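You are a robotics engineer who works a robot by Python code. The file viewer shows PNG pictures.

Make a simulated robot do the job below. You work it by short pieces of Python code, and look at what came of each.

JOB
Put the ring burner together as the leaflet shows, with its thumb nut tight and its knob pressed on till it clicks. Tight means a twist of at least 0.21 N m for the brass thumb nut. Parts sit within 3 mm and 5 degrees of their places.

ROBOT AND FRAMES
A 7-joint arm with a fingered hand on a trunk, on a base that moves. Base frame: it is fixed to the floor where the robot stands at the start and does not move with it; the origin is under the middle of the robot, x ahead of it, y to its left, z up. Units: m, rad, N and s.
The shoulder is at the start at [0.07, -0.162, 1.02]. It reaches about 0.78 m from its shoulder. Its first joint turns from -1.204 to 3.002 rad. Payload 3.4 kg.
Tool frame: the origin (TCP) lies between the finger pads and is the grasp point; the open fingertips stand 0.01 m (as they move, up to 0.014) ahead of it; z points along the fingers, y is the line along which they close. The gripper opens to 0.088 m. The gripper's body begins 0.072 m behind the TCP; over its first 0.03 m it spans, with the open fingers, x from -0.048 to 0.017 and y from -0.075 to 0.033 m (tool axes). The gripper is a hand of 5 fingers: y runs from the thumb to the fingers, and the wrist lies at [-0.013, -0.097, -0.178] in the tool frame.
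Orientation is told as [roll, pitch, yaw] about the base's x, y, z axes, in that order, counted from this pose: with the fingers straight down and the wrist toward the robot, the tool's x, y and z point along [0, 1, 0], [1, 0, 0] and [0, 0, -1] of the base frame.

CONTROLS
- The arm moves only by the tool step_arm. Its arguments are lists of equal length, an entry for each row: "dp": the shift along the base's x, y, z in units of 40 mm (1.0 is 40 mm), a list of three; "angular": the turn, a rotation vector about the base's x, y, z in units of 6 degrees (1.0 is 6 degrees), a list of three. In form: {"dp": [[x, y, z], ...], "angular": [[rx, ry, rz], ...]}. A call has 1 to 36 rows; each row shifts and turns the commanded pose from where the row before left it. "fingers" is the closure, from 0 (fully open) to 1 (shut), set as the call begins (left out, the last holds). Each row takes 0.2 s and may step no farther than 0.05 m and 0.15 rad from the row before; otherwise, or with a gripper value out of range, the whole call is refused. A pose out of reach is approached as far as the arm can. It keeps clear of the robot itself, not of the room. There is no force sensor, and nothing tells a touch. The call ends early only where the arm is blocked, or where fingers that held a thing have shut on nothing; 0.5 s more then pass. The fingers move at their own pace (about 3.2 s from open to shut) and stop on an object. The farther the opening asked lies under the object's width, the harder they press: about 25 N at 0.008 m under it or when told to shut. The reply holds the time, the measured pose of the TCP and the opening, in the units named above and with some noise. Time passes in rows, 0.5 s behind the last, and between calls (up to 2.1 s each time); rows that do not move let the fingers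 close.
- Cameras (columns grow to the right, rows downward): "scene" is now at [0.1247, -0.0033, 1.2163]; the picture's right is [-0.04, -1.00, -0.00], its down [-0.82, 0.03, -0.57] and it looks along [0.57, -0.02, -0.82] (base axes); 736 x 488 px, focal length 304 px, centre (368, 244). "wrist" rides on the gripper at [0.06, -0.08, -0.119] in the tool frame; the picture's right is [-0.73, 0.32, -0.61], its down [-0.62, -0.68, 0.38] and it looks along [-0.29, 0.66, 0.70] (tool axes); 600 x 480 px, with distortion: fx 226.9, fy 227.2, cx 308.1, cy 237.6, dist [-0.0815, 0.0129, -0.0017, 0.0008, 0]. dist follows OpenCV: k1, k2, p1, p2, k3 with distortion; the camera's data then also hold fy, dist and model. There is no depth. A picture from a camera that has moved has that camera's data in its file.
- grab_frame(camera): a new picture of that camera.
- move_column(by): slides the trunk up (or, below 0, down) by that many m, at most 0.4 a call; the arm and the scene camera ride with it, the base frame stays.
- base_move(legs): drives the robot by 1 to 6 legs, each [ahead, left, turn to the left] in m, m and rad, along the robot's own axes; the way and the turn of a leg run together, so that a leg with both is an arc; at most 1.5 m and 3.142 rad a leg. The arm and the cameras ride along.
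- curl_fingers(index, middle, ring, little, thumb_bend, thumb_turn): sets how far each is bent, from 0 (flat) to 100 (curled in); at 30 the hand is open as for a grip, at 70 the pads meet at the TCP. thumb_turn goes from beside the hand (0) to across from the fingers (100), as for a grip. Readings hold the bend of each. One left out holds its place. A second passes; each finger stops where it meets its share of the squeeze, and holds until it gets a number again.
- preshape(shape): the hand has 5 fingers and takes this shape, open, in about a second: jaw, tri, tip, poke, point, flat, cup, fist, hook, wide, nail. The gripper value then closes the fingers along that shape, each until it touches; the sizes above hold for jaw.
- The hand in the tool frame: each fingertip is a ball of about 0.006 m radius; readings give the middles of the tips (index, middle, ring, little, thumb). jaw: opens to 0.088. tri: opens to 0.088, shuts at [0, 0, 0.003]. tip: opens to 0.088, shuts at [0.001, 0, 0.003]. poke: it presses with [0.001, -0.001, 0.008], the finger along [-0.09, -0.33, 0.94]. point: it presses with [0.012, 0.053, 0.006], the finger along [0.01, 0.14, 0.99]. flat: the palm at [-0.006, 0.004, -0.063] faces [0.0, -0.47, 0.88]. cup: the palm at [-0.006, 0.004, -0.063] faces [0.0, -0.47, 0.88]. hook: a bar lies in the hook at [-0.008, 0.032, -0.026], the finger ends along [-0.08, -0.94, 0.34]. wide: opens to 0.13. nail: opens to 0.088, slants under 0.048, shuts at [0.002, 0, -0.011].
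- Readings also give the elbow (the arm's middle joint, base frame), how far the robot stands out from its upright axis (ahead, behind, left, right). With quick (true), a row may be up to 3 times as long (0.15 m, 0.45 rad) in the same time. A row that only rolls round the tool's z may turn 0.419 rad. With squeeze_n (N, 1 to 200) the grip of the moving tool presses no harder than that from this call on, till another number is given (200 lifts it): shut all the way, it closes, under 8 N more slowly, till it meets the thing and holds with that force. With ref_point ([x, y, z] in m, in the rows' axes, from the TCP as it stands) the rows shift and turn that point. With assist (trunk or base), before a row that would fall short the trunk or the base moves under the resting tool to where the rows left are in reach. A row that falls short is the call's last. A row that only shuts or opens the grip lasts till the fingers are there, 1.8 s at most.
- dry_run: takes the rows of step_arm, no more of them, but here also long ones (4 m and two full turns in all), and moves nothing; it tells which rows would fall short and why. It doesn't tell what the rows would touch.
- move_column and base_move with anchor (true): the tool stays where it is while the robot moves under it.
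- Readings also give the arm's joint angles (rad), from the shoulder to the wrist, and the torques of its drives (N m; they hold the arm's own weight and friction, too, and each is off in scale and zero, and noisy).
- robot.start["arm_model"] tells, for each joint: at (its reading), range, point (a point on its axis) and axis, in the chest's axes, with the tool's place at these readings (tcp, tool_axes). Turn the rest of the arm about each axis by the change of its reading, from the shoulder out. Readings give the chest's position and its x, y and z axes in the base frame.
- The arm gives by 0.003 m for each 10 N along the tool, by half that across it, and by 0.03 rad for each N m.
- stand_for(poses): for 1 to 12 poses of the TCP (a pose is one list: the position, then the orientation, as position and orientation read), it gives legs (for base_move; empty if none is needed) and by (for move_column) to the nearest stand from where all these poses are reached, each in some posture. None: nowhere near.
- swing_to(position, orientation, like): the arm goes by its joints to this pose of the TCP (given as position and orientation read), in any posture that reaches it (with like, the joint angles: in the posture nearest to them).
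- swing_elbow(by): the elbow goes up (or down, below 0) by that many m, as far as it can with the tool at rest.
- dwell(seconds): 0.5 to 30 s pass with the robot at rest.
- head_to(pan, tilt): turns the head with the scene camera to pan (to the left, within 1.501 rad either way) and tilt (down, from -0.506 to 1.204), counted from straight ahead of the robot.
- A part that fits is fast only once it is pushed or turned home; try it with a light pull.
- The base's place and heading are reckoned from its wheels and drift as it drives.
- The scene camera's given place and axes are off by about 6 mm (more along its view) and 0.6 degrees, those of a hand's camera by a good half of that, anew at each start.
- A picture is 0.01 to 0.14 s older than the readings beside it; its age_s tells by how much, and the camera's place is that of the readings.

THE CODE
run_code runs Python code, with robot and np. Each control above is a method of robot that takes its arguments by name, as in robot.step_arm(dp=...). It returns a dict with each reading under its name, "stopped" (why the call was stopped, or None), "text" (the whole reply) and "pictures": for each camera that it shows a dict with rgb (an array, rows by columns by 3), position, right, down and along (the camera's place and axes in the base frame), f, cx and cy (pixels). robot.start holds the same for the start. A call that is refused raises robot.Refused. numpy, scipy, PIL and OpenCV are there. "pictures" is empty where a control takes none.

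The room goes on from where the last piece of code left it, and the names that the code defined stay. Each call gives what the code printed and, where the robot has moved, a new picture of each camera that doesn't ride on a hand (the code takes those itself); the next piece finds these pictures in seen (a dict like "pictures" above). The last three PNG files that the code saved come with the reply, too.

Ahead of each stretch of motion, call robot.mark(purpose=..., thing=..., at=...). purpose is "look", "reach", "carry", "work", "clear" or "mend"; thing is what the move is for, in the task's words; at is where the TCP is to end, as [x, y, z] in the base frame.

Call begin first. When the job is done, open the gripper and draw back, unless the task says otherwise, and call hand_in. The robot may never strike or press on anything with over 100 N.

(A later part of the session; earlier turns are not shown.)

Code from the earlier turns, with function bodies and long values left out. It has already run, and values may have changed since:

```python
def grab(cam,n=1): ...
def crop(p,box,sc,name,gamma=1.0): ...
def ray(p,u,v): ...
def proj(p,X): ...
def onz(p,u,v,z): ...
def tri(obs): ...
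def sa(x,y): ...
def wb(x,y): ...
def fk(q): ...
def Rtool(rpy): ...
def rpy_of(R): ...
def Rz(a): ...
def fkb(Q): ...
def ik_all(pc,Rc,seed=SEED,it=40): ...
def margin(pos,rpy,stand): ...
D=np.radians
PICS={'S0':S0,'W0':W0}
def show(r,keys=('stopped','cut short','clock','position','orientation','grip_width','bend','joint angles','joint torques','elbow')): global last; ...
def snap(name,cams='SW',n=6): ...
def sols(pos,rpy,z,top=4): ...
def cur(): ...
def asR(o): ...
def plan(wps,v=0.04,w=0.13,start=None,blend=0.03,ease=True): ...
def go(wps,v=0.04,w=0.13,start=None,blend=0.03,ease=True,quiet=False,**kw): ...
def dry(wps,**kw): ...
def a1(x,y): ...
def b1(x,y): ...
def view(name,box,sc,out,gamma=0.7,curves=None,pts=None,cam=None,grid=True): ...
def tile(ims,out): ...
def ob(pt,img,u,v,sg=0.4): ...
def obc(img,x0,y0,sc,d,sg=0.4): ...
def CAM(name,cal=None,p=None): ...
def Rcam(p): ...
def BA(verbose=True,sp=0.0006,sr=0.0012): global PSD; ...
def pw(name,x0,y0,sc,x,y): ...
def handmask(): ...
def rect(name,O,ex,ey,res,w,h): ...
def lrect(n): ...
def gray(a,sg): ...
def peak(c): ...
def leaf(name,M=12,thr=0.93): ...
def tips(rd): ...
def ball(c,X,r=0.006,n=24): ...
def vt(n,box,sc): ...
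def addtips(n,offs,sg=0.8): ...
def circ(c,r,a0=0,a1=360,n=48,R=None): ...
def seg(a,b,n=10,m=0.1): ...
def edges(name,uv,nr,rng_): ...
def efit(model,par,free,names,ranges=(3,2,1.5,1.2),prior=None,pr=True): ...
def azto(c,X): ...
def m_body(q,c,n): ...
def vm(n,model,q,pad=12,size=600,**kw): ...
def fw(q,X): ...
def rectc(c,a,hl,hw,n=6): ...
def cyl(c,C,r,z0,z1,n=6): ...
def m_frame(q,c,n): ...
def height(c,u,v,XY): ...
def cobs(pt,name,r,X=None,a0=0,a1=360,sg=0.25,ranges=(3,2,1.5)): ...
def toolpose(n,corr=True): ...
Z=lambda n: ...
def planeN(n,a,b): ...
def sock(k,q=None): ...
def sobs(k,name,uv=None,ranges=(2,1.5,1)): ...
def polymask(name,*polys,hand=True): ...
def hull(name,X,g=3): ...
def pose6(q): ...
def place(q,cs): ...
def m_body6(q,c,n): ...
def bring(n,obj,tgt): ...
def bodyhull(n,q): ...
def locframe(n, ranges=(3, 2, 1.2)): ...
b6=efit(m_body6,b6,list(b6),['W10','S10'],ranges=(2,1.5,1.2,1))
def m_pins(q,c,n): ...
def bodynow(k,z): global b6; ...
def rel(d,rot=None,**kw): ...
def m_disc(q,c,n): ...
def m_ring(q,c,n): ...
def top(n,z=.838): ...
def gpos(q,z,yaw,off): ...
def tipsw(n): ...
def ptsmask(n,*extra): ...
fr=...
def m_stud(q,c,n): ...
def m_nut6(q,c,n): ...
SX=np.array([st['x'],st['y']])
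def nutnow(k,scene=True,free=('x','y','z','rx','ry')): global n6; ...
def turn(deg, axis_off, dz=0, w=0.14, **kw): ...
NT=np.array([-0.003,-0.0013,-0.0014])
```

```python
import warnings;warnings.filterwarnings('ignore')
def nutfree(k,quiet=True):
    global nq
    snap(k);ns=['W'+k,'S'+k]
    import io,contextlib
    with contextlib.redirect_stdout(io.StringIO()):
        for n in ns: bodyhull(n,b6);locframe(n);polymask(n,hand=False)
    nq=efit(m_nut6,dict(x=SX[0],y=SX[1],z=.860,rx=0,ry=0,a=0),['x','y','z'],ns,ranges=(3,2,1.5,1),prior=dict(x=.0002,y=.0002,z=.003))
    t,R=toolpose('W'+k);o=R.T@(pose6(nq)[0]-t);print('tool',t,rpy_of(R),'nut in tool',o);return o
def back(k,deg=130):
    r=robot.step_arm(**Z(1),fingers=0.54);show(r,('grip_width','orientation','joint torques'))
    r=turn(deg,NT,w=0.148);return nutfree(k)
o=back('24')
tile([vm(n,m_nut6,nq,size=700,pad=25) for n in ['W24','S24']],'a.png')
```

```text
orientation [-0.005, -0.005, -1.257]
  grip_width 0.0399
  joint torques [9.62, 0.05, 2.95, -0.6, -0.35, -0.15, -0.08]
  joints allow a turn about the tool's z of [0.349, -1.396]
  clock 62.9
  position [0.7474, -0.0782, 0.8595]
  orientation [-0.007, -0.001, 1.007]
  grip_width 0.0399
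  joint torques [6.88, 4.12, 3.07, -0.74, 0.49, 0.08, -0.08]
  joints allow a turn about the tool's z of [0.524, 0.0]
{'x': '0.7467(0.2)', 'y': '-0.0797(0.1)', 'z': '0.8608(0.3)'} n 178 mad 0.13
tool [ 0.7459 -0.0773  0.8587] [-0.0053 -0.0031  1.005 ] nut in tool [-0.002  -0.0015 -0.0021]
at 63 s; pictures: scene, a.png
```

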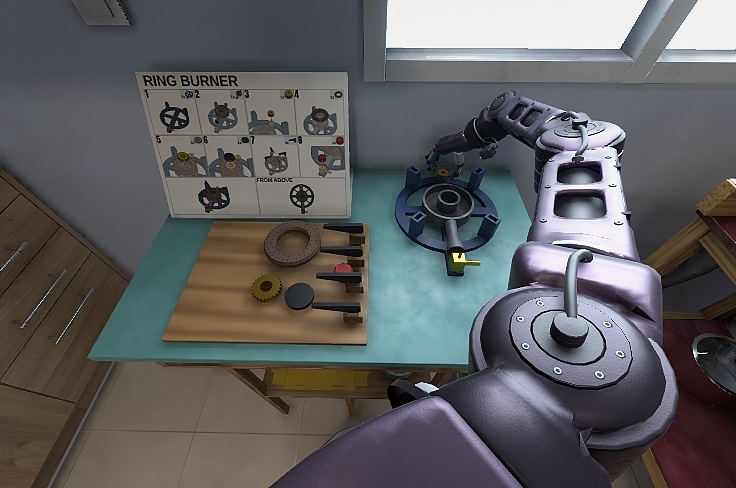

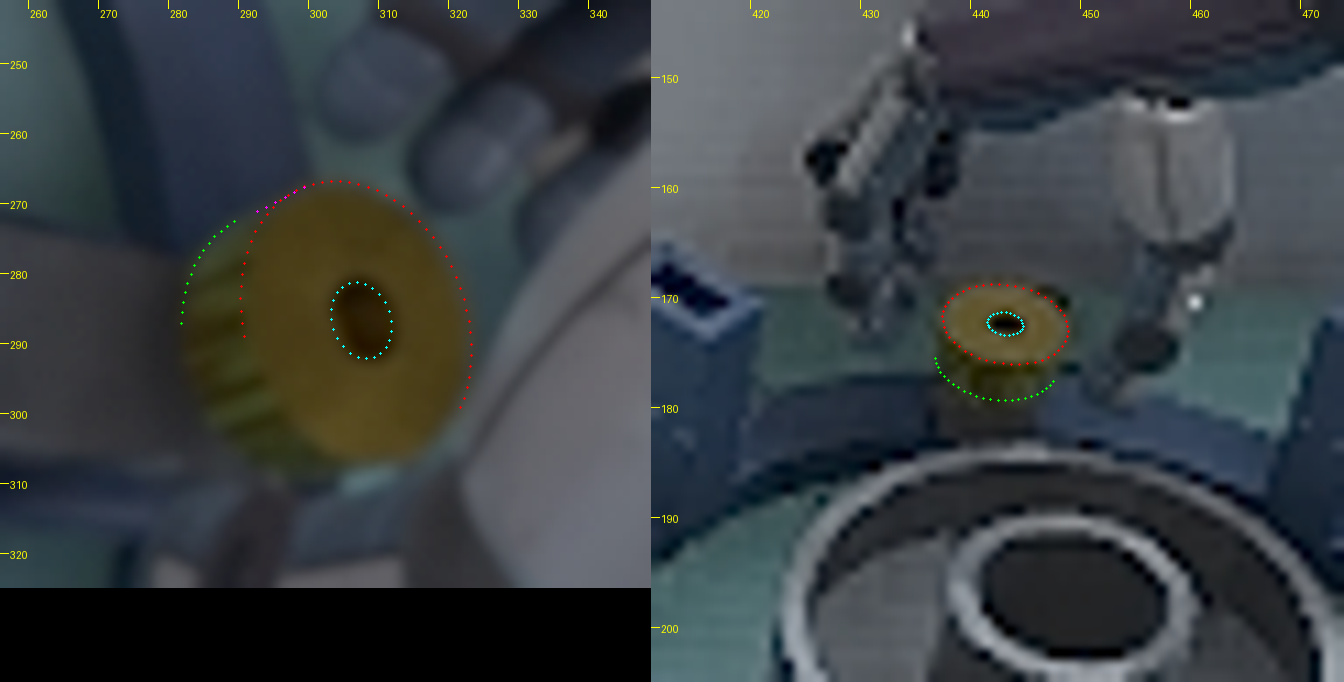

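```python
NT=np.array([-0.0024,-0.0013,-0.002])
def stroke(k,dz=-0.0006,sq=15,deg=130):
    r=robot.step_arm(**Z(1),fingers=1.0,squeeze_n=sq);show(r,('grip_width','joint torques','fingertips'));snap(k+'a','W')
    r=turn(-deg,NT,dz=dz);print(last['fingertips']);snap(k+'b','W');return r
ims=[]
for k in ['25','26']:
    r=stroke(k);ims+=[view('W'+k+x,(270,250,340,320),6,None) for x in 'ab']
    if r['stopped'] or abs(last['joint torques'][6]+0.08)>0.13: break
    o=back(k)
tile(ims,'a.png')
```

```text
grip_width 0.0182
  fingertips [[0.0051, 0.0153, 0.0038], [-0.0091, 0.0164, 0.0029], [-0.0227, 0.0102, 0.0012], [-0.0356, 0.0116, -0.0099], [-0.0006, -0.0167, 0.0024]]
  joint torques [7.77, 3.8, 3.55, -0.73, 0.66, 0.63, -0.13]
  joints allow a turn about the tool's z of [0.524, 0.0]
  clock 68.6
  position [0.7511, -0.0791, 0.8583]
  orientation [0.002, 0.001, -1.256]
  grip_width 0.0173
  joint torques [10.89, 1.6, 3.29, -2.23, -1.22, -0.5, -0.03]
  joints allow a turn about the tool's z of [0.349, -1.396]
[[0.005, 0.014, 0.0028], [-0.0088, 0.0144, 0.0037], [-0.0227, 0.0102, 0.0012], [-0.0356, 0.0116, -0.0099], [-0.0002, -0.0165, 0.0025]]
  orientation [-0.005, 0.003, -1.26]
  grip_width 0.0404
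  joint torques [9.0, 0.18, 3.04, -0.54, -0.35, -0.18, -0.09]
  joints allow a turn about the tool's z of [0.349, -1.396]
  clock 73.7
  position [0.7462, -0.078, 0.8599]
  orientation [-0.003, -0.003, 1.005]
  grip_width 0.0405
  joint torques [7.58, 3.37, 2.49, -0.54, 0.37, 0.21, -0.04]
  joints allow a turn about the tool's z of [0.524, 0.0]
{'x': '0.7466(0.3)', 'y': '-0.0797(0.1)', 'z': '0.8605(0.3)'} n 164 mad 0.14
tool [ 0.7462 -0.0776  0.8595] [-0.0033 -0.0045  1.0047] nut in tool [-0.0015 -0.0016 -0.001 ]
  grip_width 0.0187
  fingertips [[0.0065, 0.0151, 0.004], [-0.0089, 0.0156, 0.0038], [-0.0228, 0.0096, 0.0007], [-0.0355, 0.0111, -0.0111], [0.0008, -0.0181, 0.0019]]
  joint torques [8.89, 2.11, 3.41, -0.55, 0.74, 0.52, -0.05]
  joints allow a turn about the tool's z of [0.524, 0.0]
  clock 80.0
  position [0.7501, -0.0786, 0.8593]
  orientation [0.0, 0.0, -1.259]
  grip_width 0.0173
  joint torques [10.77, 1.01, 3.27, -0.79, -0.69, -0.24, 0.0]
  joints allow a turn about the tool's z of [0.349, -1.396]
[[0.0049, 0.0148, 0.0042], [-0.0093, 0.0163, 0.004], [-0.0228, 0.0096, 0.0007], [-0.0355, 0.0111, -0.0111], [0.0006, -0.0166, 0.0024]]
  orientation [0.0, 0.0, -1.259]
  grip_width 0.04
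  joint torques [9.03, 0.79, 3.11, -0.68, -0.37, -0.13, -0.09]
  joints allow a turn about the tool's z of [0.349, -1.396]
  clock 86.4
  position [0.7458, -0.076, 0.8589]
  orientation [-0.001, -0.003, 1.005]
  grip_width 0.04
  joint torques [7.78, 4.11, 2.73, -0.32, 0.37, 0.21, -0.06]
  joints allow a turn about the tool's z of [0.524, 0.0]
{'x': '0.7466(0.2)', 'y': '-0.0797(0.1)', 'z': '0.8599(0.3)'} n 172 mad 0.14
tool [ 0.7456 -0.0773  0.8592] [-0.0018 -0.0036  1.0049] nut in tool [-0.0021 -0.0015 -0.0007]
at 86 s; pictures: scene, a.png
```

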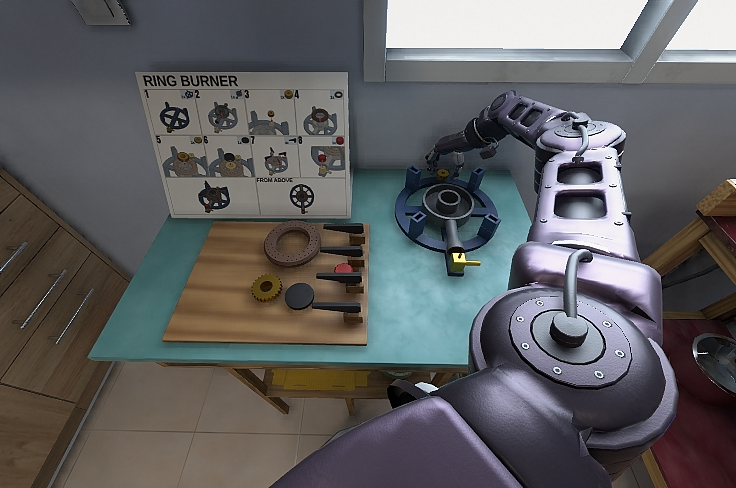

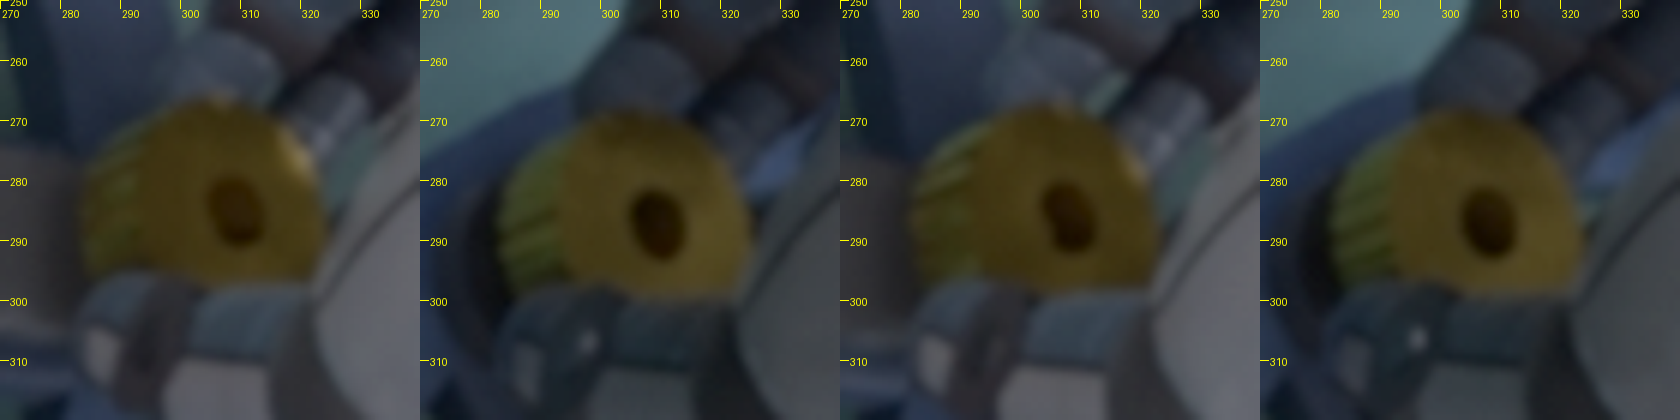

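```python
def back(k,deg=130,dz=0):
    r=robot.step_arm(**Z(1),fingers=0.54);show(r,('grip_width','orientation','joint torques'))
    r=turn(deg,NT,w=0.148,dz=dz);return nutfree(k)
ims=[];zs=[nq['z']]
for k in ['27','28','29']:
    r=stroke(k,dz=-0.0005);ims+=[view('W'+k+x,(270,250,340,320),4,None) for x in 'ab']
    if r['stopped'] or abs(last['joint torques'][6]+0.08)>0.17: break
    o=back(k,dz=float(np.clip(-0.0022-o[2],-0.001,0.001))*0.7);zs.append(nq['z'])
tile(ims,'a.png');print(zs)
```

```text
grip_width 0.0174
  fingertips [[0.0051, 0.0156, 0.0042], [-0.0095, 0.0155, 0.0034], [-0.0227, 0.0093, 0.0002], [-0.0353, 0.0103, -0.0107], [0.0012, -0.0168, 0.0032]]
  joint torques [7.37, 3.71, 2.97, -0.83, 0.48, 0.37, -0.11]
  joints allow a turn about the tool's z of [0.524, 0.0]
  clock 92.3
  position [0.7506, -0.0789, 0.8596]
  orientation [-0.002, -0.001, -1.263]
  grip_width 0.017
  joint torques [9.49, 0.89, 2.5, -0.94, -0.6, -0.4, -0.1]
  joints allow a turn about the tool's z of [0.349, -1.396]
[[0.0049, 0.0146, 0.0029], [-0.0104, 0.0151, 0.0043], [-0.0227, 0.0093, 0.0002], [-0.0353, 0.0103, -0.0107], [0.0001, -0.0176, 0.0028]]
  orientation [-0.005, 0.0, -1.263]
  grip_width 0.0403
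  joint torques [9.47, 0.05, 3.06, -0.76, -0.35, -0.13, -0.09]
  joints allow a turn about the tool's z of [0.349, -1.396]
  clock 97.5
  position [0.7464, -0.0768, 0.8601]
  orientation [-0.001, 0.001, 1.003]
  grip_width 0.0403
  joint torques [6.94, 3.37, 3.07, -0.91, 0.46, 0.07, -0.08]
  joints allow a turn about the tool's z of [0.524, 0.0]
{'x': '0.7469(0.3)', 'y': '-0.0796(0.1)', 'z': '0.8593(0.3)'} n 178 mad 0.14
tool [ 0.7455 -0.0771  0.8594] [-0.0025 -0.0005  1.001 ] nut in tool [-0.0025 -0.0014  0.0001]
  grip_width 0.0175
  fingertips [[0.0051, 0.0151, 0.004], [-0.01, 0.0149, 0.0026], [-0.0227, 0.0084, 0.0001], [-0.036, 0.0113, -0.0102], [-0.0002, -0.0181, 0.0021]]
  joint torques [7.4, 3.69, 2.6, -0.98, 0.3, 0.11, -0.11]
  joints allow a turn about the tool's z of [0.524, 0.0]
  clock 103.4
  position [0.7511, -0.0795, 0.8589]
  orientation [-0.002, -0.002, -1.266]
  grip_width 0.0168
  joint torques [10.64, 1.37, 3.32, -1.18, -0.91, -0.11, 0.07]
  joints allow a turn about the tool's z of [0.349, -1.396]
[[0.0051, 0.0151, 0.004], [-0.0098, 0.0139, 0.0037], [-0.0227, 0.0084, 0.0001], [-0.036, 0.0113, -0.0102], [-0.0002, -0.0181, 0.0021]]
  orientation [-0.004, -0.001, -1.264]
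  grip_width 0.0408
  joint torques [9.31, 0.62, 3.03, -0.57, -0.36, -0.18, -0.08]
  joints allow a turn about the tool's z of [0.349, -1.396]
  clock 108.8
  position [0.7458, -0.0772, 0.8594]
  orientation [-0.005, -0.003, 1.002]
  grip_width 0.0409
  joint torques [7.72, 2.51, 2.56, -0.82, 0.39, 0.08, -0.02]
  joints allow a turn about the tool's z of [0.524, 0.0]
{'x': '0.7469(0.3)', 'y': '-0.0797(0.1)', 'z': '0.8588(0.3)'} n 171 mad 0.16
tool [ 0.7461 -0.0777  0.8596] [-0.0049 -0.0064  1.0007] nut in tool [-0.0018 -0.0013  0.0008]
  grip_width 0.0196
  fingertips [[0.0048, 0.016, 0.0031], [-0.0101, 0.0146, 0.0028], [-0.0236, 0.0112, 0.0005], [-0.0365, 0.0126, -0.0093], [0.0005, -0.0164, 0.0021]]
  joint torques [7.91, 1.45, 3.53, -0.46, 0.85, 0.16, -0.07]
  joints allow a turn about the tool's z of [0.524, 0.0]
  clock 114.9
  position [0.7491, -0.0782, 0.8592]
  orientation [-0.001, 0.004, -1.265]
  grip_width 0.0189
  joint torques [10.22, 0.29, 3.12, -1.83, -1.26, 0.34, 0.16]
  joints allow a turn about the tool's z of [0.349, -1.396]
[[0.0052, 0.0151, 0.0031], [-0.0089, 0.0144, 0.0029], [-0.0236, 0.0112, 0.0005], [-0.0365, 0.0126, -0.0093], [-0.001, -0.0165, 0.0025]]
[np.float64(0.8599466885971646), np.float64(0.859292676207803), np.float64(0.8588345048620043)]
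at 115 s; pictures: scene, a.png
```

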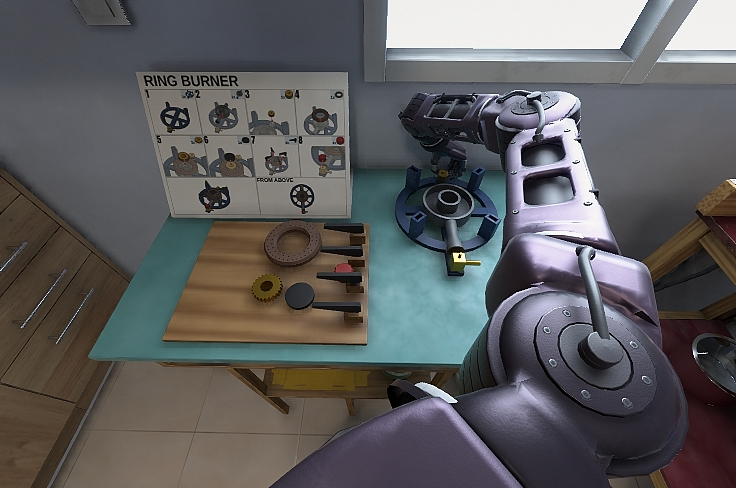

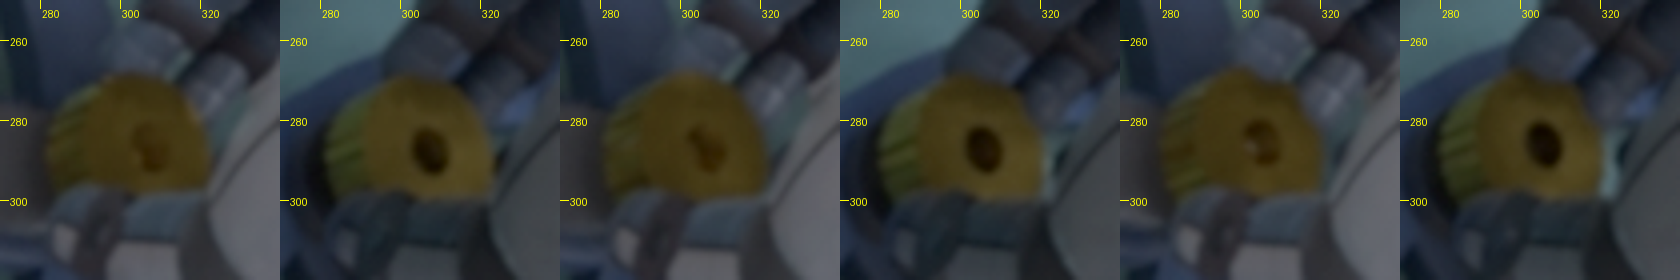

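```python
def wrench(rd,tau0,pt=None,sm=0.08,tau=None):
    q=np.array(rd['joint angles']);t,R,P,A=[x[0] for x in fkb(q[None])];Rb=np.array(rd['chest axes']).T
    C=t+R@(NT if pt is None else np.array(pt));J=np.c_[np.cross(A,C-P)@Rb.T,A@Rb.T]
    sg=np.array([.6,.7,.3,.25,.07,.07,.03]);pr=np.array([20,20,20,sm,sm,1.])
    d=np.array(rd['joint torques'] if tau is None else tau)-tau0
    H=(J/sg[:,None]).T@(J/sg[:,None])+np.diag(pr**-2.);w=np.linalg.solve(H,(J/sg[:,None]).T@(d/sg))
    print('  hand exerts F',w[:3].round(1),'M',w[3:].round(3),'sd',np.sqrt(np.diag(np.linalg.inv(H))).round(2));return w
tau_end=np.array([9.3,0.35,3.03,-0.63,-0.355,-0.155,-0.085])
for k in ['W23','W25b','W26b','W27b','W28b','W29b']: print(k);wrench(PICS[k]['rd'],tau_end)
```

```text
W23
  hand exerts F [ 1.5 -1.9  0.2] M [0.021 0.007 0.009] sd [0.62 0.54 0.97 0.07 0.08 0.06]
W25b
  hand exerts F [ 1.  -2.8  4.8] M [ 0.01   0.014 -0.01 ] sd [0.62 0.53 0.97 0.07 0.08 0.06]
W26b
  hand exerts F [ 0.3 -0.2  2.8] M [-0.014 -0.021 -0.054] sd [0.62 0.53 0.97 0.07 0.08 0.06]
W27b
  hand exerts F [-0.3 -1.4  0.6] M [-0.022 -0.011  0.017] sd [0.62 0.54 0.97 0.07 0.08 0.06]
W28b
  hand exerts F [ 1.9 -1.   2.4] M [-0.012 -0.02  -0.088] sd [0.62 0.54 0.97 0.07 0.08 0.06]
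W29b
  hand exerts F [ 5.5 -2.   0.2] M [-0.035 -0.01  -0.095] sd [0.62 0.53 0.97 0.07 0.08 0.06]
at 115 s; pictures: none, as the robot has not moved
```

```python
o=back('29',dz=-0.0042,deg=130.5);zs.append(nq['z']);print(zs)
tile([vm(n,m_nut6,nq,size=700,pad=25) for n in ['W29','S29']],'a.png')
```

```text
orientation [-0.004, -0.002, -1.269]
  grip_width 0.0402
  joint torques [9.38, 0.3, 3.03, -0.69, -0.34, -0.19, -0.09]
  joints allow a turn about the tool's z of [0.349, -1.396]
  clock 120.0
  position [0.7473, -0.0771, 0.8543]
  orientation [0.0, -0.007, 1.006]
  grip_width 0.0406
  joint torques [7.31, 3.53, 2.64, -0.89, 0.37, 0.07, -0.04]
  joints allow a turn about the tool's z of [0.524, 0.0]
{'x': '0.7466(0.3)', 'y': '-0.0794(0.1)', 'z': '0.8587(0.3)'} n 163 mad 0.22
tool [ 0.7457 -0.0773  0.8545] [-0.0002 -0.0087  1.0061] nut in tool [-0.0019 -0.0012 -0.0042]
[np.float64(0.8599466885971646), np.float64(0.859292676207803), np.float64(0.8588345048620043), np.float64(0.8587402527170286)]
at 120 s; pictures: scene, a.png
```

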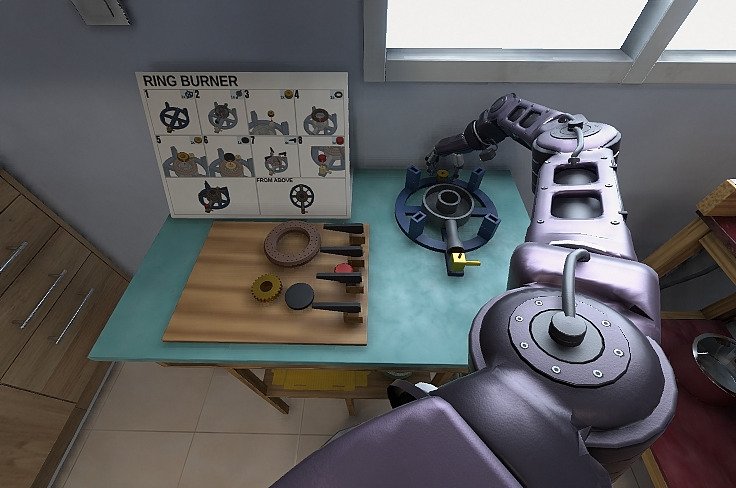

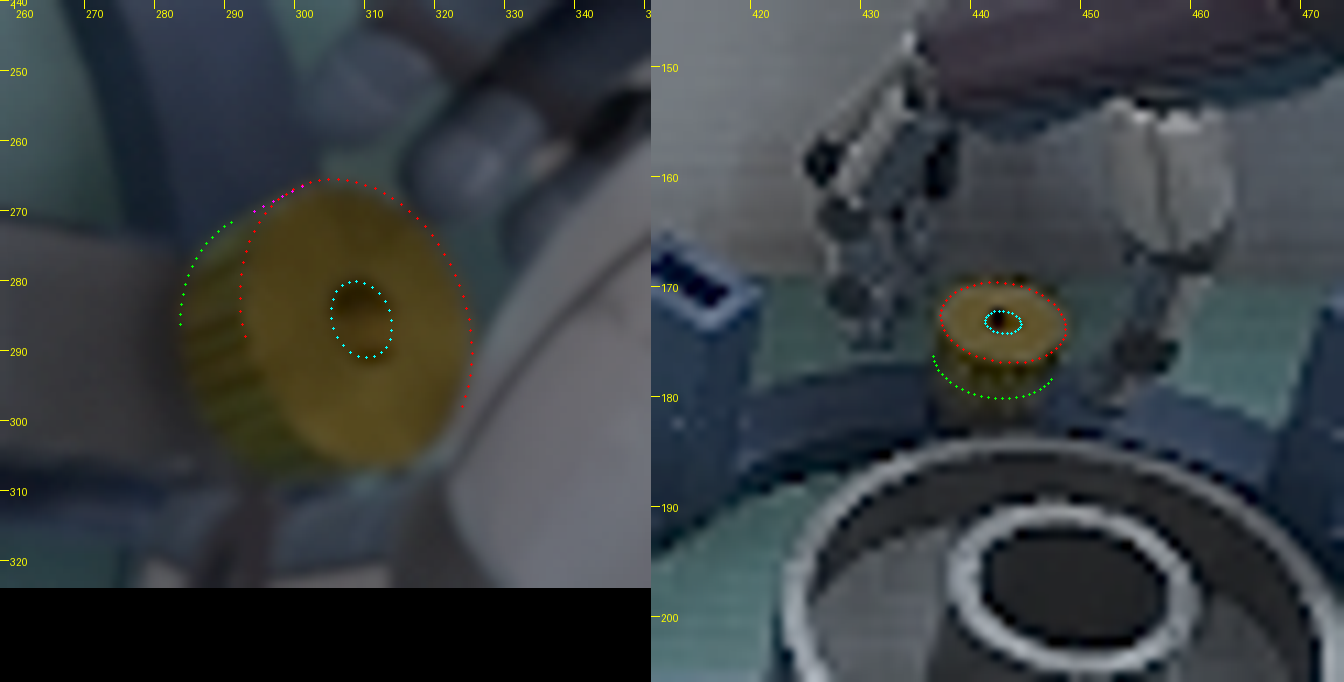

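```python
NT=np.array([-0.0022,-0.0012,-0.002])
r=stroke('30',dz=0,sq=18);w=wrench(last,tau_end)
tile([view('W30'+x,(270,250,340,320),9,None) for x in 'ab'],'a.png')
```

```text
grip_width 0.0183
  fingertips [[0.0049, 0.0155, 0.0033], [-0.0095, 0.0153, 0.0029], [-0.0229, 0.0104, -0.0002], [-0.0361, 0.0118, -0.0096], [0.002, -0.0161, 0.0018]]
  joint torques [8.54, 2.89, 3.19, -0.8, 0.57, 0.51, -0.08]
  joints allow a turn about the tool's z of [0.524, 0.0]
  clock 125.9
  position [0.7498, -0.0786, 0.8549]
  orientation [0.0, 0.002, -1.259]
  grip_width 0.018
  joint torques [9.39, 2.11, 2.47, -1.21, -0.68, -0.59, -0.05]
  joints allow a turn about the tool's z of [0.349, -1.396]
[[0.0049, 0.0155, 0.0033], [-0.0087, 0.0154, 0.0037], [-0.0229, 0.0104, -0.0002], [-0.0361, 0.0118, -0.0096], [-0.0007, -0.0174, 0.0016]]
  hand exerts F [-0.6 -2.3  1.1] M [-0.009 -0.015 -0.048] sd [0.62 0.54 0.98 0.07 0.08 0.06]
at 126 s; pictures: scene, a.png
```

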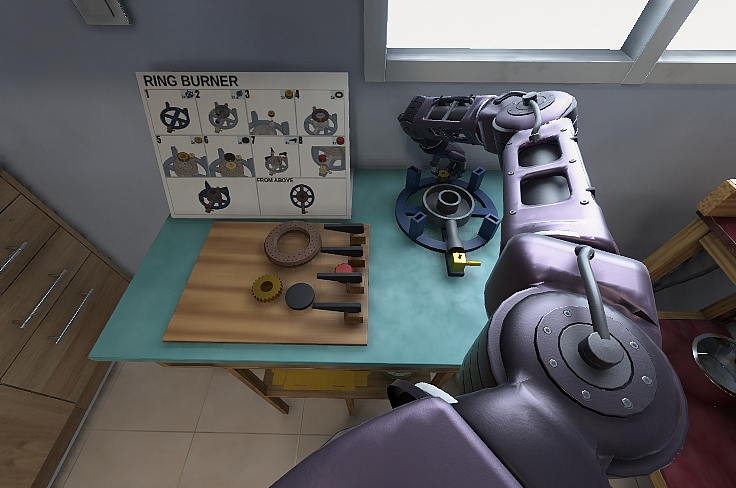

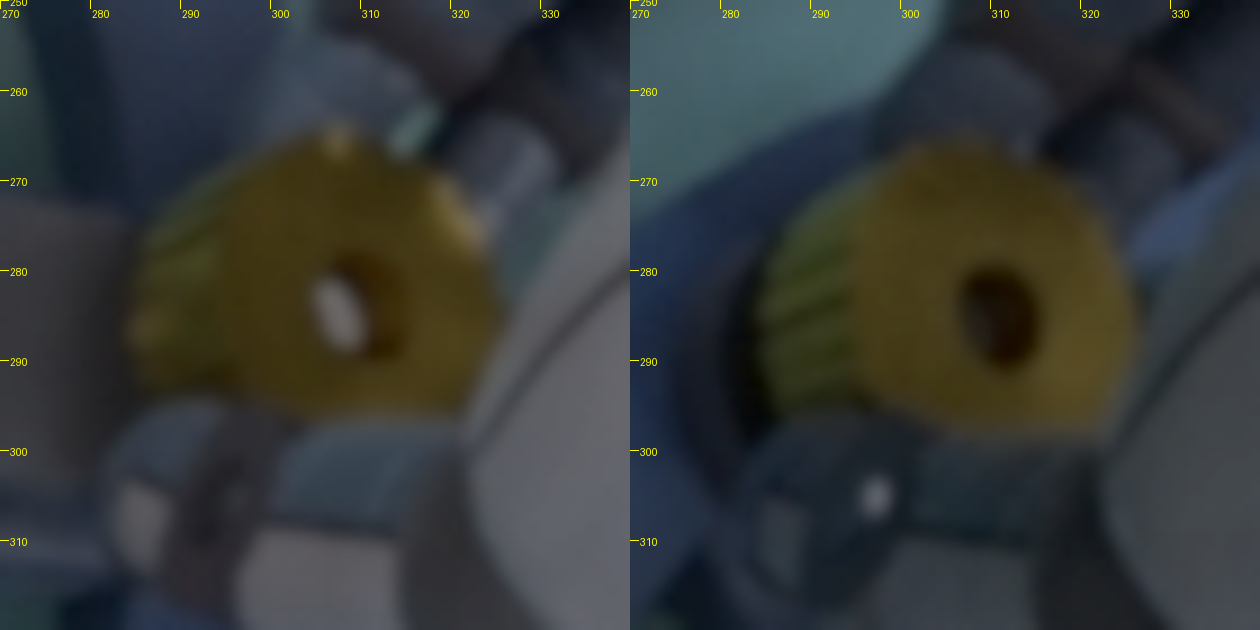

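```python
ims=[]
for kb,k in [('30','31'),('31','32')]:
    o=back(kb,dz=-0.0003);zs.append(nq['z'])
    r=stroke(k,dz=-0.0006,sq=18);w=wrench(last,tau_end);ims+=[view('W'+k+x,(270,250,340,320),6,None) for x in 'ab']
    if r['stopped'] or w[5]<-0.17: break
tile(ims,'a.png');print(np.array(zs))
```

```text
orientation [0.0, 0.002, -1.259]
  grip_width 0.0404
  joint torques [9.52, -0.02, 2.95, -0.86, -0.34, -0.15, -0.08]
  joints allow a turn about the tool's z of [0.349, -1.396]
  clock 130.9
  position [0.7455, -0.0788, 0.8545]
  orientation [-0.003, -0.001, 1.007]
  grip_width 0.0406
  joint torques [7.0, 3.98, 2.85, -0.47, 0.36, 0.09, -0.07]
  joints allow a turn about the tool's z of [0.524, 0.0]
{'x': '0.7471(0.3)', 'y': '-0.0793(0.2)', 'z': '0.8579(0.3)'} n 171 mad 0.25
tool [ 0.746  -0.0777  0.8538] [-0.0019 -0.0035  1.0044] nut in tool [-0.0018 -0.0008 -0.004 ]
  grip_width 0.0181
  fingertips [[0.0049, 0.0154, 0.0034], [-0.0096, 0.0153, 0.0033], [-0.0228, 0.0086, 0.0011], [-0.0359, 0.0111, -0.0096], [0.0013, -0.0161, 0.0023]]
  joint torques [8.78, 4.39, 3.44, -0.79, 0.49, 0.67, -0.08]
  joints allow a turn about the tool's z of [0.524, 0.0]
  clock 136.8
  position [0.7499, -0.0779, 0.8531]
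  orientation [-0.002, -0.001, -1.262]
  grip_width 0.017
  joint torques [9.67, 1.63, 2.81, -1.28, -0.76, -0.76, -0.13]
  joints allow a turn about the tool's z of [0.349, -1.396]
[[0.0066, 0.0134, 0.0027], [-0.0096, 0.0153, 0.0033], [-0.0228, 0.0086, 0.0011], [-0.0359, 0.0111, -0.0096], [0.0, -0.0169, 0.0017]]
  hand exerts F [-1.6 -2.1  3.3] M [-0.017 -0.008  0.021] sd [0.62 0.54 0.98 0.07 0.08 0.06]
  orientation [-0.004, -0.001, -1.262]
  grip_width 0.0402
  joint torques [9.16, 0.06, 2.94, -0.58, -0.35, -0.17, -0.09]
  joints allow a turn about the tool's z of [0.349, -1.396]
  clock 142.3
  position [0.7472, -0.0777, 0.8547]
  orientation [-0.004, -0.002, 1.009]
  grip_width 0.0404
  joint torques [6.99, 3.16, 2.92, -0.8, 0.5, 0.04, -0.12]
  joints allow a turn about the tool's z of [0.524, 0.0]
{'x': '0.7467(0.3)', 'y': '-0.0793(0.1)', 'z': '0.8577(0.3)'} n 171 mad 0.24
tool [ 0.746  -0.0773  0.8549] [-0.0042  0.0025  1.004 ] nut in tool [-0.0016 -0.0014 -0.0028]
  grip_width 0.0171
  fingertips [[0.0051, 0.0153, 0.0029], [-0.0086, 0.0147, 0.004], [-0.0225, 0.008, -0.0002], [-0.036, 0.0115, -0.0106], [0.0008, -0.0176, 0.0021]]
  joint torques [8.08, 3.31, 3.02, -1.07, 0.47, 0.53, -0.07]
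  joints allow a turn about the tool's z of [0.524, 0.0]
  clock 148.2
  position [0.7502, -0.0792, 0.8546]
  orientation [-0.004, 0.001, -1.262]
  grip_width 0.0171
  joint torques [8.93, 0.48, 2.57, -0.67, -0.24, -0.58, -0.18]
  joints allow a turn about the tool's z of [0.349, -1.396]
[[0.0049, 0.0141, 0.0033], [-0.0086, 0.0147, 0.004], [-0.0225, 0.008, -0.0002], [-0.036, 0.0115, -0.0106], [-0.0001, -0.0172, 0.0026]]
  hand exerts F [-2.2 -0.6  0.5] M [-0.005  0.005  0.031] sd [0.62 0.54 0.98 0.07 0.08 0.06]
[0.8599 0.8593 0.8588 0.8587 0.8579 0.8577]
at 148 s; pictures: scene, a.png
```

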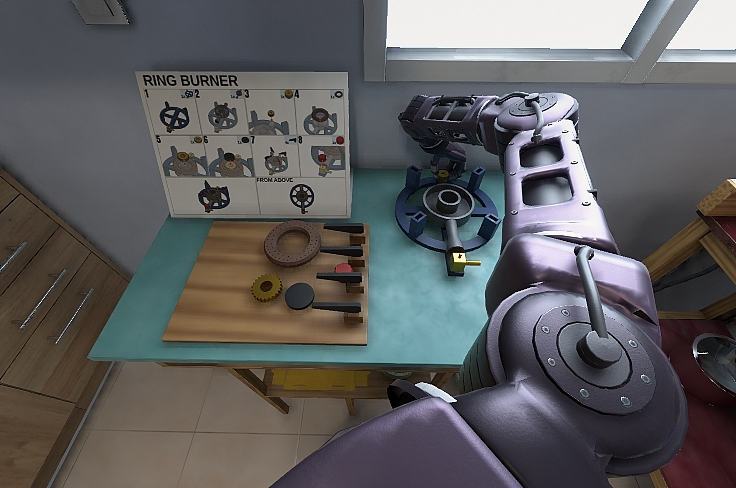

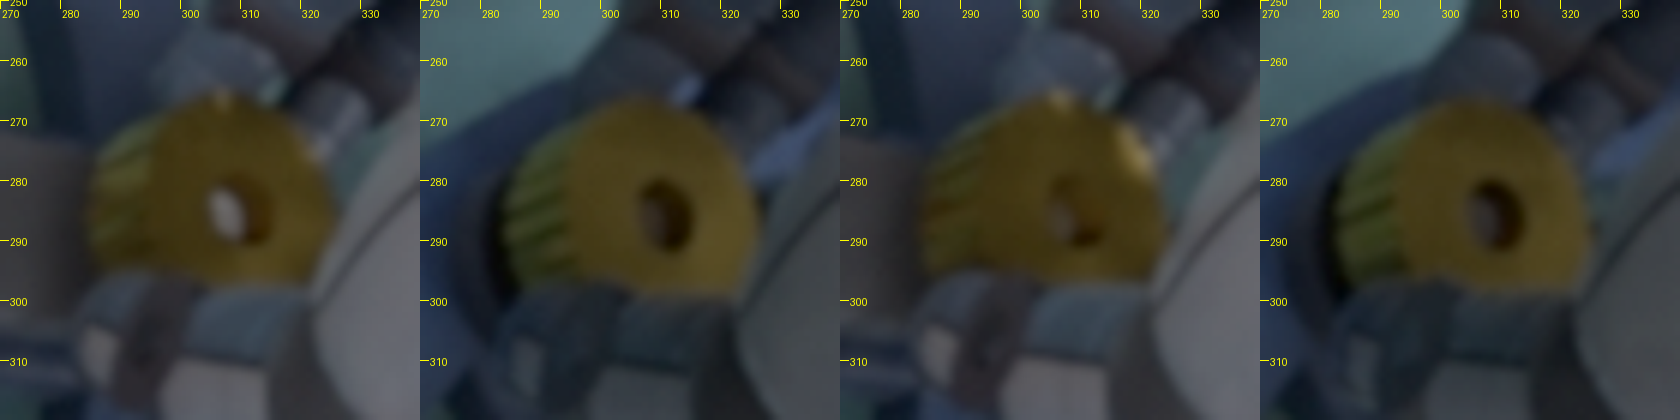

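```python
ims=[]
for kb,k in [('32','33'),('33','34')]:
    o=back(kb,dz=-0.0005);zs.append(nq['z'])
    r=stroke(k,dz=-0.0006,sq=18);w=wrench(last,tau_end);ims+=[view('W'+k+x,(270,250,340,320),6,None) for x in 'ab']
    if r['stopped'] or w[5]<-0.15: break
tile(ims,'a.png');print(np.array(zs))
```

```text
orientation [-0.004, 0.001, -1.262]
  grip_width 0.0402
  joint torques [9.37, -0.04, 2.92, -0.71, -0.37, -0.18, -0.07]
  joints allow a turn about the tool's z of [0.349, -1.396]
  clock 153.3
  position [0.7466, -0.0769, 0.8551]
  orientation [-0.003, -0.002, 1.001]
  grip_width 0.0409
  joint torques [7.39, 2.91, 2.63, -0.67, 0.35, 0.22, -0.03]
  joints allow a turn about the tool's z of [0.524, 0.0]
{'x': '0.7466(0.3)', 'y': '-0.0796(0.1)', 'z': '0.8573(0.3)'} n 172 mad 0.25
tool [ 0.7456 -0.0769  0.854 ] [-0.0042 -0.0029  1.0019] nut in tool [-0.0023 -0.0017 -0.0033]
  grip_width 0.0167
  fingertips [[0.0048, 0.0139, 0.0041], [-0.0086, 0.0154, 0.0037], [-0.0234, 0.0082, 0.0005], [-0.0364, 0.0104, -0.0102], [0.0007, -0.0173, 0.0026]]
  joint torques [7.63, 3.91, 2.95, -1.25, 0.43, 0.3, -0.14]
  joints allow a turn about the tool's z of [0.524, 0.0]
  clock 158.9
  position [0.7508, -0.0796, 0.853]
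  orientation [-0.003, -0.004, -1.265]
  grip_width 0.0149
  joint torques [9.27, 1.38, 2.08, -1.06, -0.25, -1.04, -0.11]
  joints allow a turn about the tool's z of [0.349, -1.396]
[[0.0058, 0.0137, 0.0034], [-0.0086, 0.0154, 0.0037], [-0.0234, 0.0082, 0.0005], [-0.0358, 0.0087, -0.0102], [0.0007, -0.0173, 0.0026]]
  hand exerts F [-3.7 -1.7  1.6] M [-0.003  0.004 -0.104] sd [0.62 0.54 0.98 0.07 0.08 0.06]
  orientation [-0.004, -0.002, -1.267]
  grip_width 0.0408
  joint torques [9.58, 0.22, 3.03, -0.7, -0.34, -0.17, -0.09]
  joints allow a turn about the tool's z of [0.349, -1.396]
  clock 164.3
  position [0.7463, -0.0764, 0.8542]
  orientation [0.001, -0.005, 0.998]
  grip_width 0.0406
  joint torques [6.91, 3.2, 2.79, -1.0, 0.42, 0.07, -0.04]
  joints allow a turn about the tool's z of [0.349, 0.0]
{'x': '0.7470(0.3)', 'y': '-0.0794(0.1)', 'z': '0.8567(0.3)'} n 172 mad 0.25
tool [ 0.7451 -0.0774  0.8545] [ 0.0001 -0.0052  0.9967] nut in tool [-0.0028 -0.0007 -0.0021]
  grip_width 0.0195
  fingertips [[0.0057, 0.0145, 0.0034], [-0.0098, 0.0161, 0.003], [-0.0232, 0.0105, 0.0009], [-0.0364, 0.0126, -0.0103], [-0.0007, -0.0168, 0.0027]]
  joint torques [8.28, 3.09, 3.31, -0.47, 0.65, 0.33, -0.02]
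  joints allow a turn about the tool's z of [0.349, 0.0]
  clock 169.9
  position [0.7502, -0.0781, 0.8532]
  orientation [-0.002, -0.005, -1.27]
  grip_width 0.0183
  joint torques [8.97, 1.39, 2.45, -1.38, -0.52, -0.92, -0.09]
  joints allow a turn about the tool's z of [0.349, -1.396]
[[0.0051, 0.0145, 0.0022], [-0.0103, 0.0161, 0.004], [-0.0232, 0.0105, 0.0009], [-0.0364, 0.0126, -0.0103], [0.0017, -0.0159, 0.0018]]
  hand exerts F [-2.4 -2.2  2. ] M [-0.012  0.004 -0.079] sd [0.62 0.54 0.97 0.07 0.08 0.06]
[0.8599 0.8593 0.8588 0.8587 0.8579 0.8577 0.8573 0.8567]
at 170 s; pictures: scene, a.png
```

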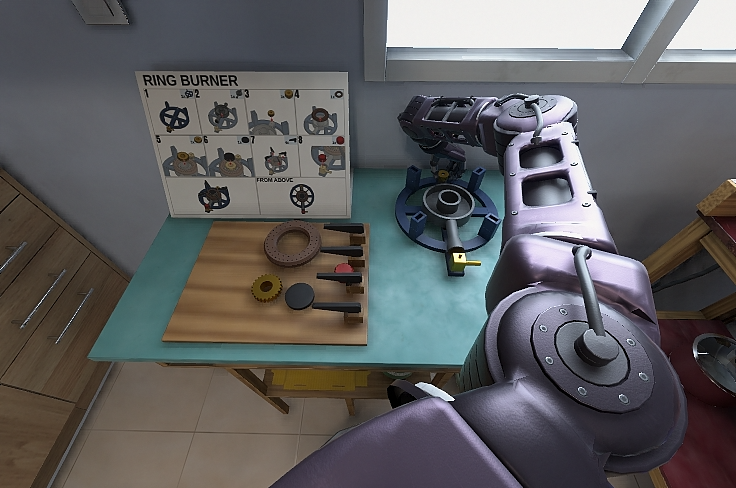

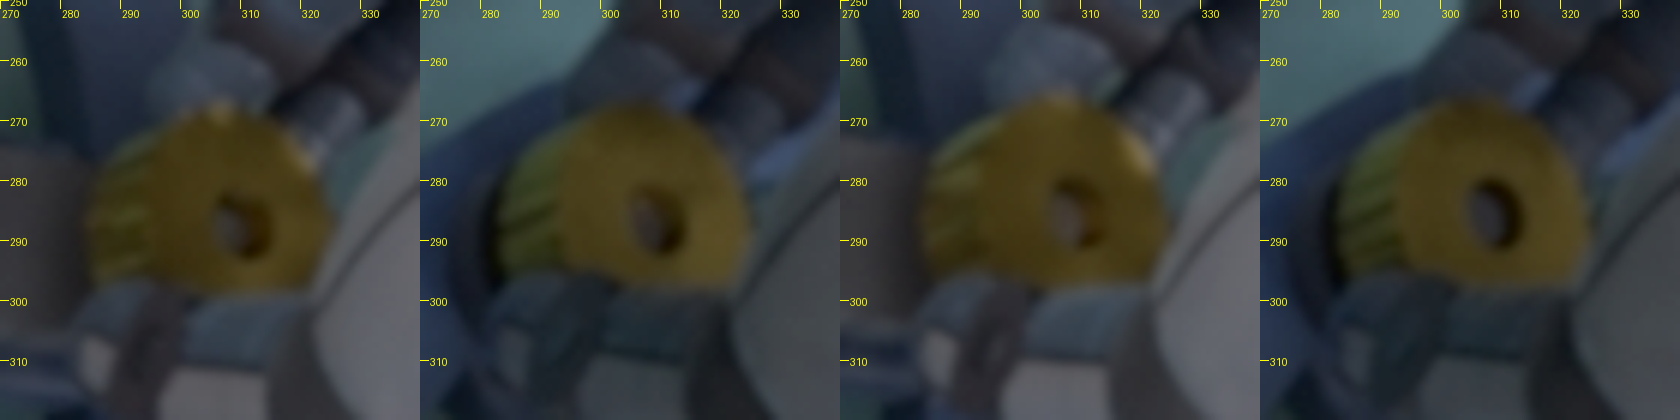

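```python
ims=[]
for kb,k in [('34','35'),('35','36')]:
    o=back(kb,dz=-0.0007,deg=130.3);zs.append(nq['z'])
    r=stroke(k,dz=-0.0006,sq=18);w=wrench(last,tau_end);ims+=[view('W'+k+x,(270,250,340,320),6,None) for x in 'ab']
    if r['stopped'] or w[5]<-0.15: break
tile(ims,'a.png');print(np.array(zs))
```

```text
orientation [-0.002, -0.005, -1.27]
  grip_width 0.0404
  joint torques [9.36, 0.38, 3.07, -0.63, -0.35, -0.16, -0.09]
  joints allow a turn about the tool's z of [0.349, -1.396]
  clock 175.2
  position [0.7461, -0.0776, 0.8545]
  orientation [0.0, -0.002, 1.006]
  grip_width 0.0412
  joint torques [7.02, 3.93, 2.99, -0.57, 0.52, 0.05, -0.12]
  joints allow a turn about the tool's z of [0.524, 0.0]
{'x': '0.7465(0.3)', 'y': '-0.0796(0.1)', 'z': '0.8565(0.3)'} n 169 mad 0.19
tool [ 0.7451 -0.0774  0.8544] [-0.0011 -0.0023  1.0042] nut in tool [-0.0024 -0.0011 -0.0021]
  grip_width 0.017
  fingertips [[0.0047, 0.0155, 0.0046], [-0.0104, 0.0163, 0.0031], [-0.0223, 0.0093, 0.0009], [-0.0366, 0.0098, -0.0102], [0.0011, -0.0173, 0.0015]]
  joint torques [8.13, 4.22, 3.04, -0.72, 0.45, 0.41, -0.09]
  joints allow a turn about the tool's z of [0.524, 0.0]
  clock 181.0
  position [0.7528, -0.081, 0.8543]
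  orientation [-0.001, -0.002, -1.265]
  grip_width 0.0111
  joint torques [7.02, -0.19, 1.96, 1.87, 1.86, -2.58, -0.52]
  joints allow a turn about the tool's z of [0.349, -1.396]
[[0.0052, 0.0088, 0.003], [-0.0089, 0.0129, 0.003], [-0.0232, 0.0075, 0.0014], [-0.0366, 0.0098, -0.0102], [0.0111, 0.0036, -0.0051]]
  hand exerts F [-17.8   3.7   3.3] M [-0.012  0.002 -0.11 ] sd [0.62 0.54 0.97 0.07 0.08 0.06]
  orientation [-0.006, -0.001, -1.265]
  grip_width 0.0416
  joint torques [9.62, 1.05, 2.99, -0.53, -0.36, -0.18, -0.1]
  joints allow a turn about the tool's z of [0.349, -1.396]
  clock 186.7
  position [0.7457, -0.0758, 0.8536]
  orientation [-0.002, -0.002, 1.009]
  grip_width 0.0417
  joint torques [7.02, 4.16, 3.0, -0.46, 0.48, 0.2, -0.11]
  joints allow a turn about the tool's z of [0.524, 0.0]
{'x': '0.7474(0.2)', 'y': '-0.0794(0.1)', 'z': '0.8563(0.3)'} n 134 mad 0.19
tool [ 0.7452 -0.0769  0.8549] [-0.0032 -0.0023  1.0078] nut in tool [-0.0032 -0.0009 -0.0014]
  grip_width 0.0191
  fingertips [[0.0061, 0.0148, 0.0022], [-0.0094, 0.0152, 0.0028], [-0.0238, 0.0103, -0.0001], [-0.0358, 0.0119, -0.0109], [-0.0007, -0.018, 0.0023]]
  joint torques [8.9, 3.51, 3.63, -0.76, 0.72, 0.45, -0.08]
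  joints allow a turn about the tool's z of [0.524, 0.0]
  clock 192.6
  position [0.7587, -0.0769, 0.8567]
  orientation [0.012, 0.0, -1.247]
  grip_width 0.0041
  joint torques [2.81, 2.16, 0.1, 1.84, 2.64, -3.99, -0.63]
  joints allow a turn about the tool's z of [0.349, -1.396]
[[0.0053, 0.0049, 0.0031], [-0.0093, 0.0148, 0.0056], [-0.0238, 0.0093, 0.0011], [-0.0361, 0.0027, -0.0095], [0.008, 0.0026, -0.0015]]
  hand exerts F [-24.9   0.7  -0.2] M [-0.012  0.009 -0.276] sd [0.63 0.53 0.98 0.07 0.08 0.06]
[0.8599 0.8593 0.8588 0.8587 0.8579 0.8577 0.8573 0.8567 0.8565 0.8563]
at 193 s; pictures: scene, a.png
```

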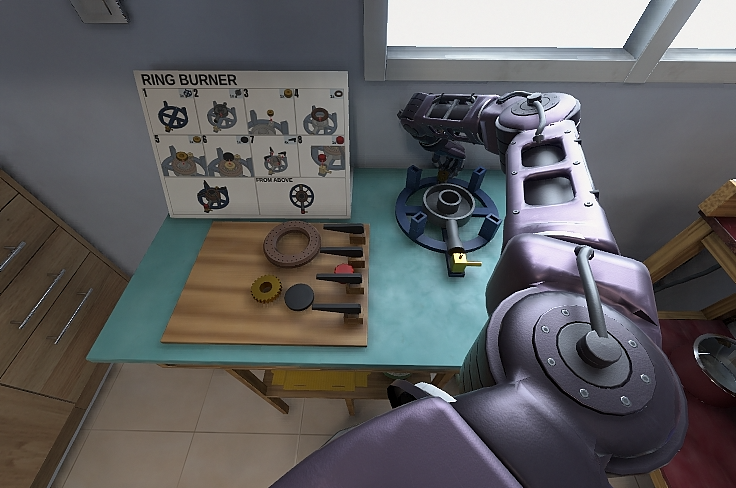

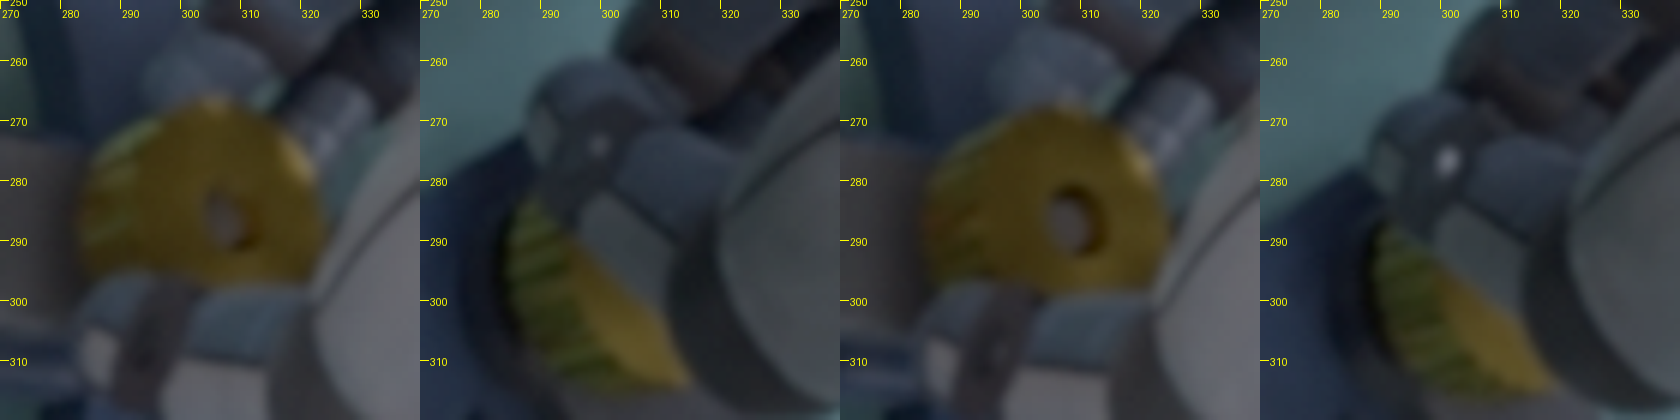

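```python
r=robot.step_arm(**Z(1),fingers=0.54);show(r,('grip_width','position','orientation','joint torques','fingertips'))
snap('37')
import io,contextlib
def quiet(f,*a,**k):
    with contextlib.redirect_stdout(io.StringIO()): return f(*a,**k)
bodyhull('S37',b6);locframe('S37');polymask('S37',hand=False)
polymask('W37',hand=False)
nq=efit(m_nut6,dict(x=SX[0],y=SX[1],z=.8562,rx=0,ry=0,a=0),['x','y'],['W37'],ranges=(4,3,2,1.5,1))
t,R=toolpose('W37');print(t,'nut in tool',R.T@(pose6(nq)[0]-t))
tile([vm(n,m_nut6,nq,size=700,pad=25) for n in ['W37','S37']],'a.png')
```

```text
position [0.748, -0.0783, 0.8539]
  orientation [-0.007, -0.001, -1.261]
  grip_width 0.0415
  fingertips [[0.0053, 0.0282, 0.0033], [-0.0087, 0.0262, 0.0026], [-0.0227, 0.0257, -0.0003], [-0.0354, 0.0286, -0.0107], [0.0003, -0.027, 0.0029]]
  joint torques [8.94, 0.07, 3.02, -0.81, -0.31, -0.2, -0.13]
  joints allow a turn about the tool's z of [0.349, -1.396]
{'x': '0.6476(0.6)', 'y': '-0.0689(0.3)', 'z': '0.8313(0.6)', 'rx': '-0.0014(1.8)', 'ry': '0.0012(1.9)', 'a': '-0.1078(1.8)'} n 260 mad 0.09
S37 corr [-0.0006 -0.0013 -0.0006  0.0014 -0.0012  0.001 ]
{'x': '0.7469(0.1)', 'y': '-0.0793(0.2)'} n 79 mad 0.33
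[ 0.7484 -0.0795  0.8541] nut in tool [-0.0014 -0.0006 -0.0021]
at 194 s; pictures: scene, a.png
```

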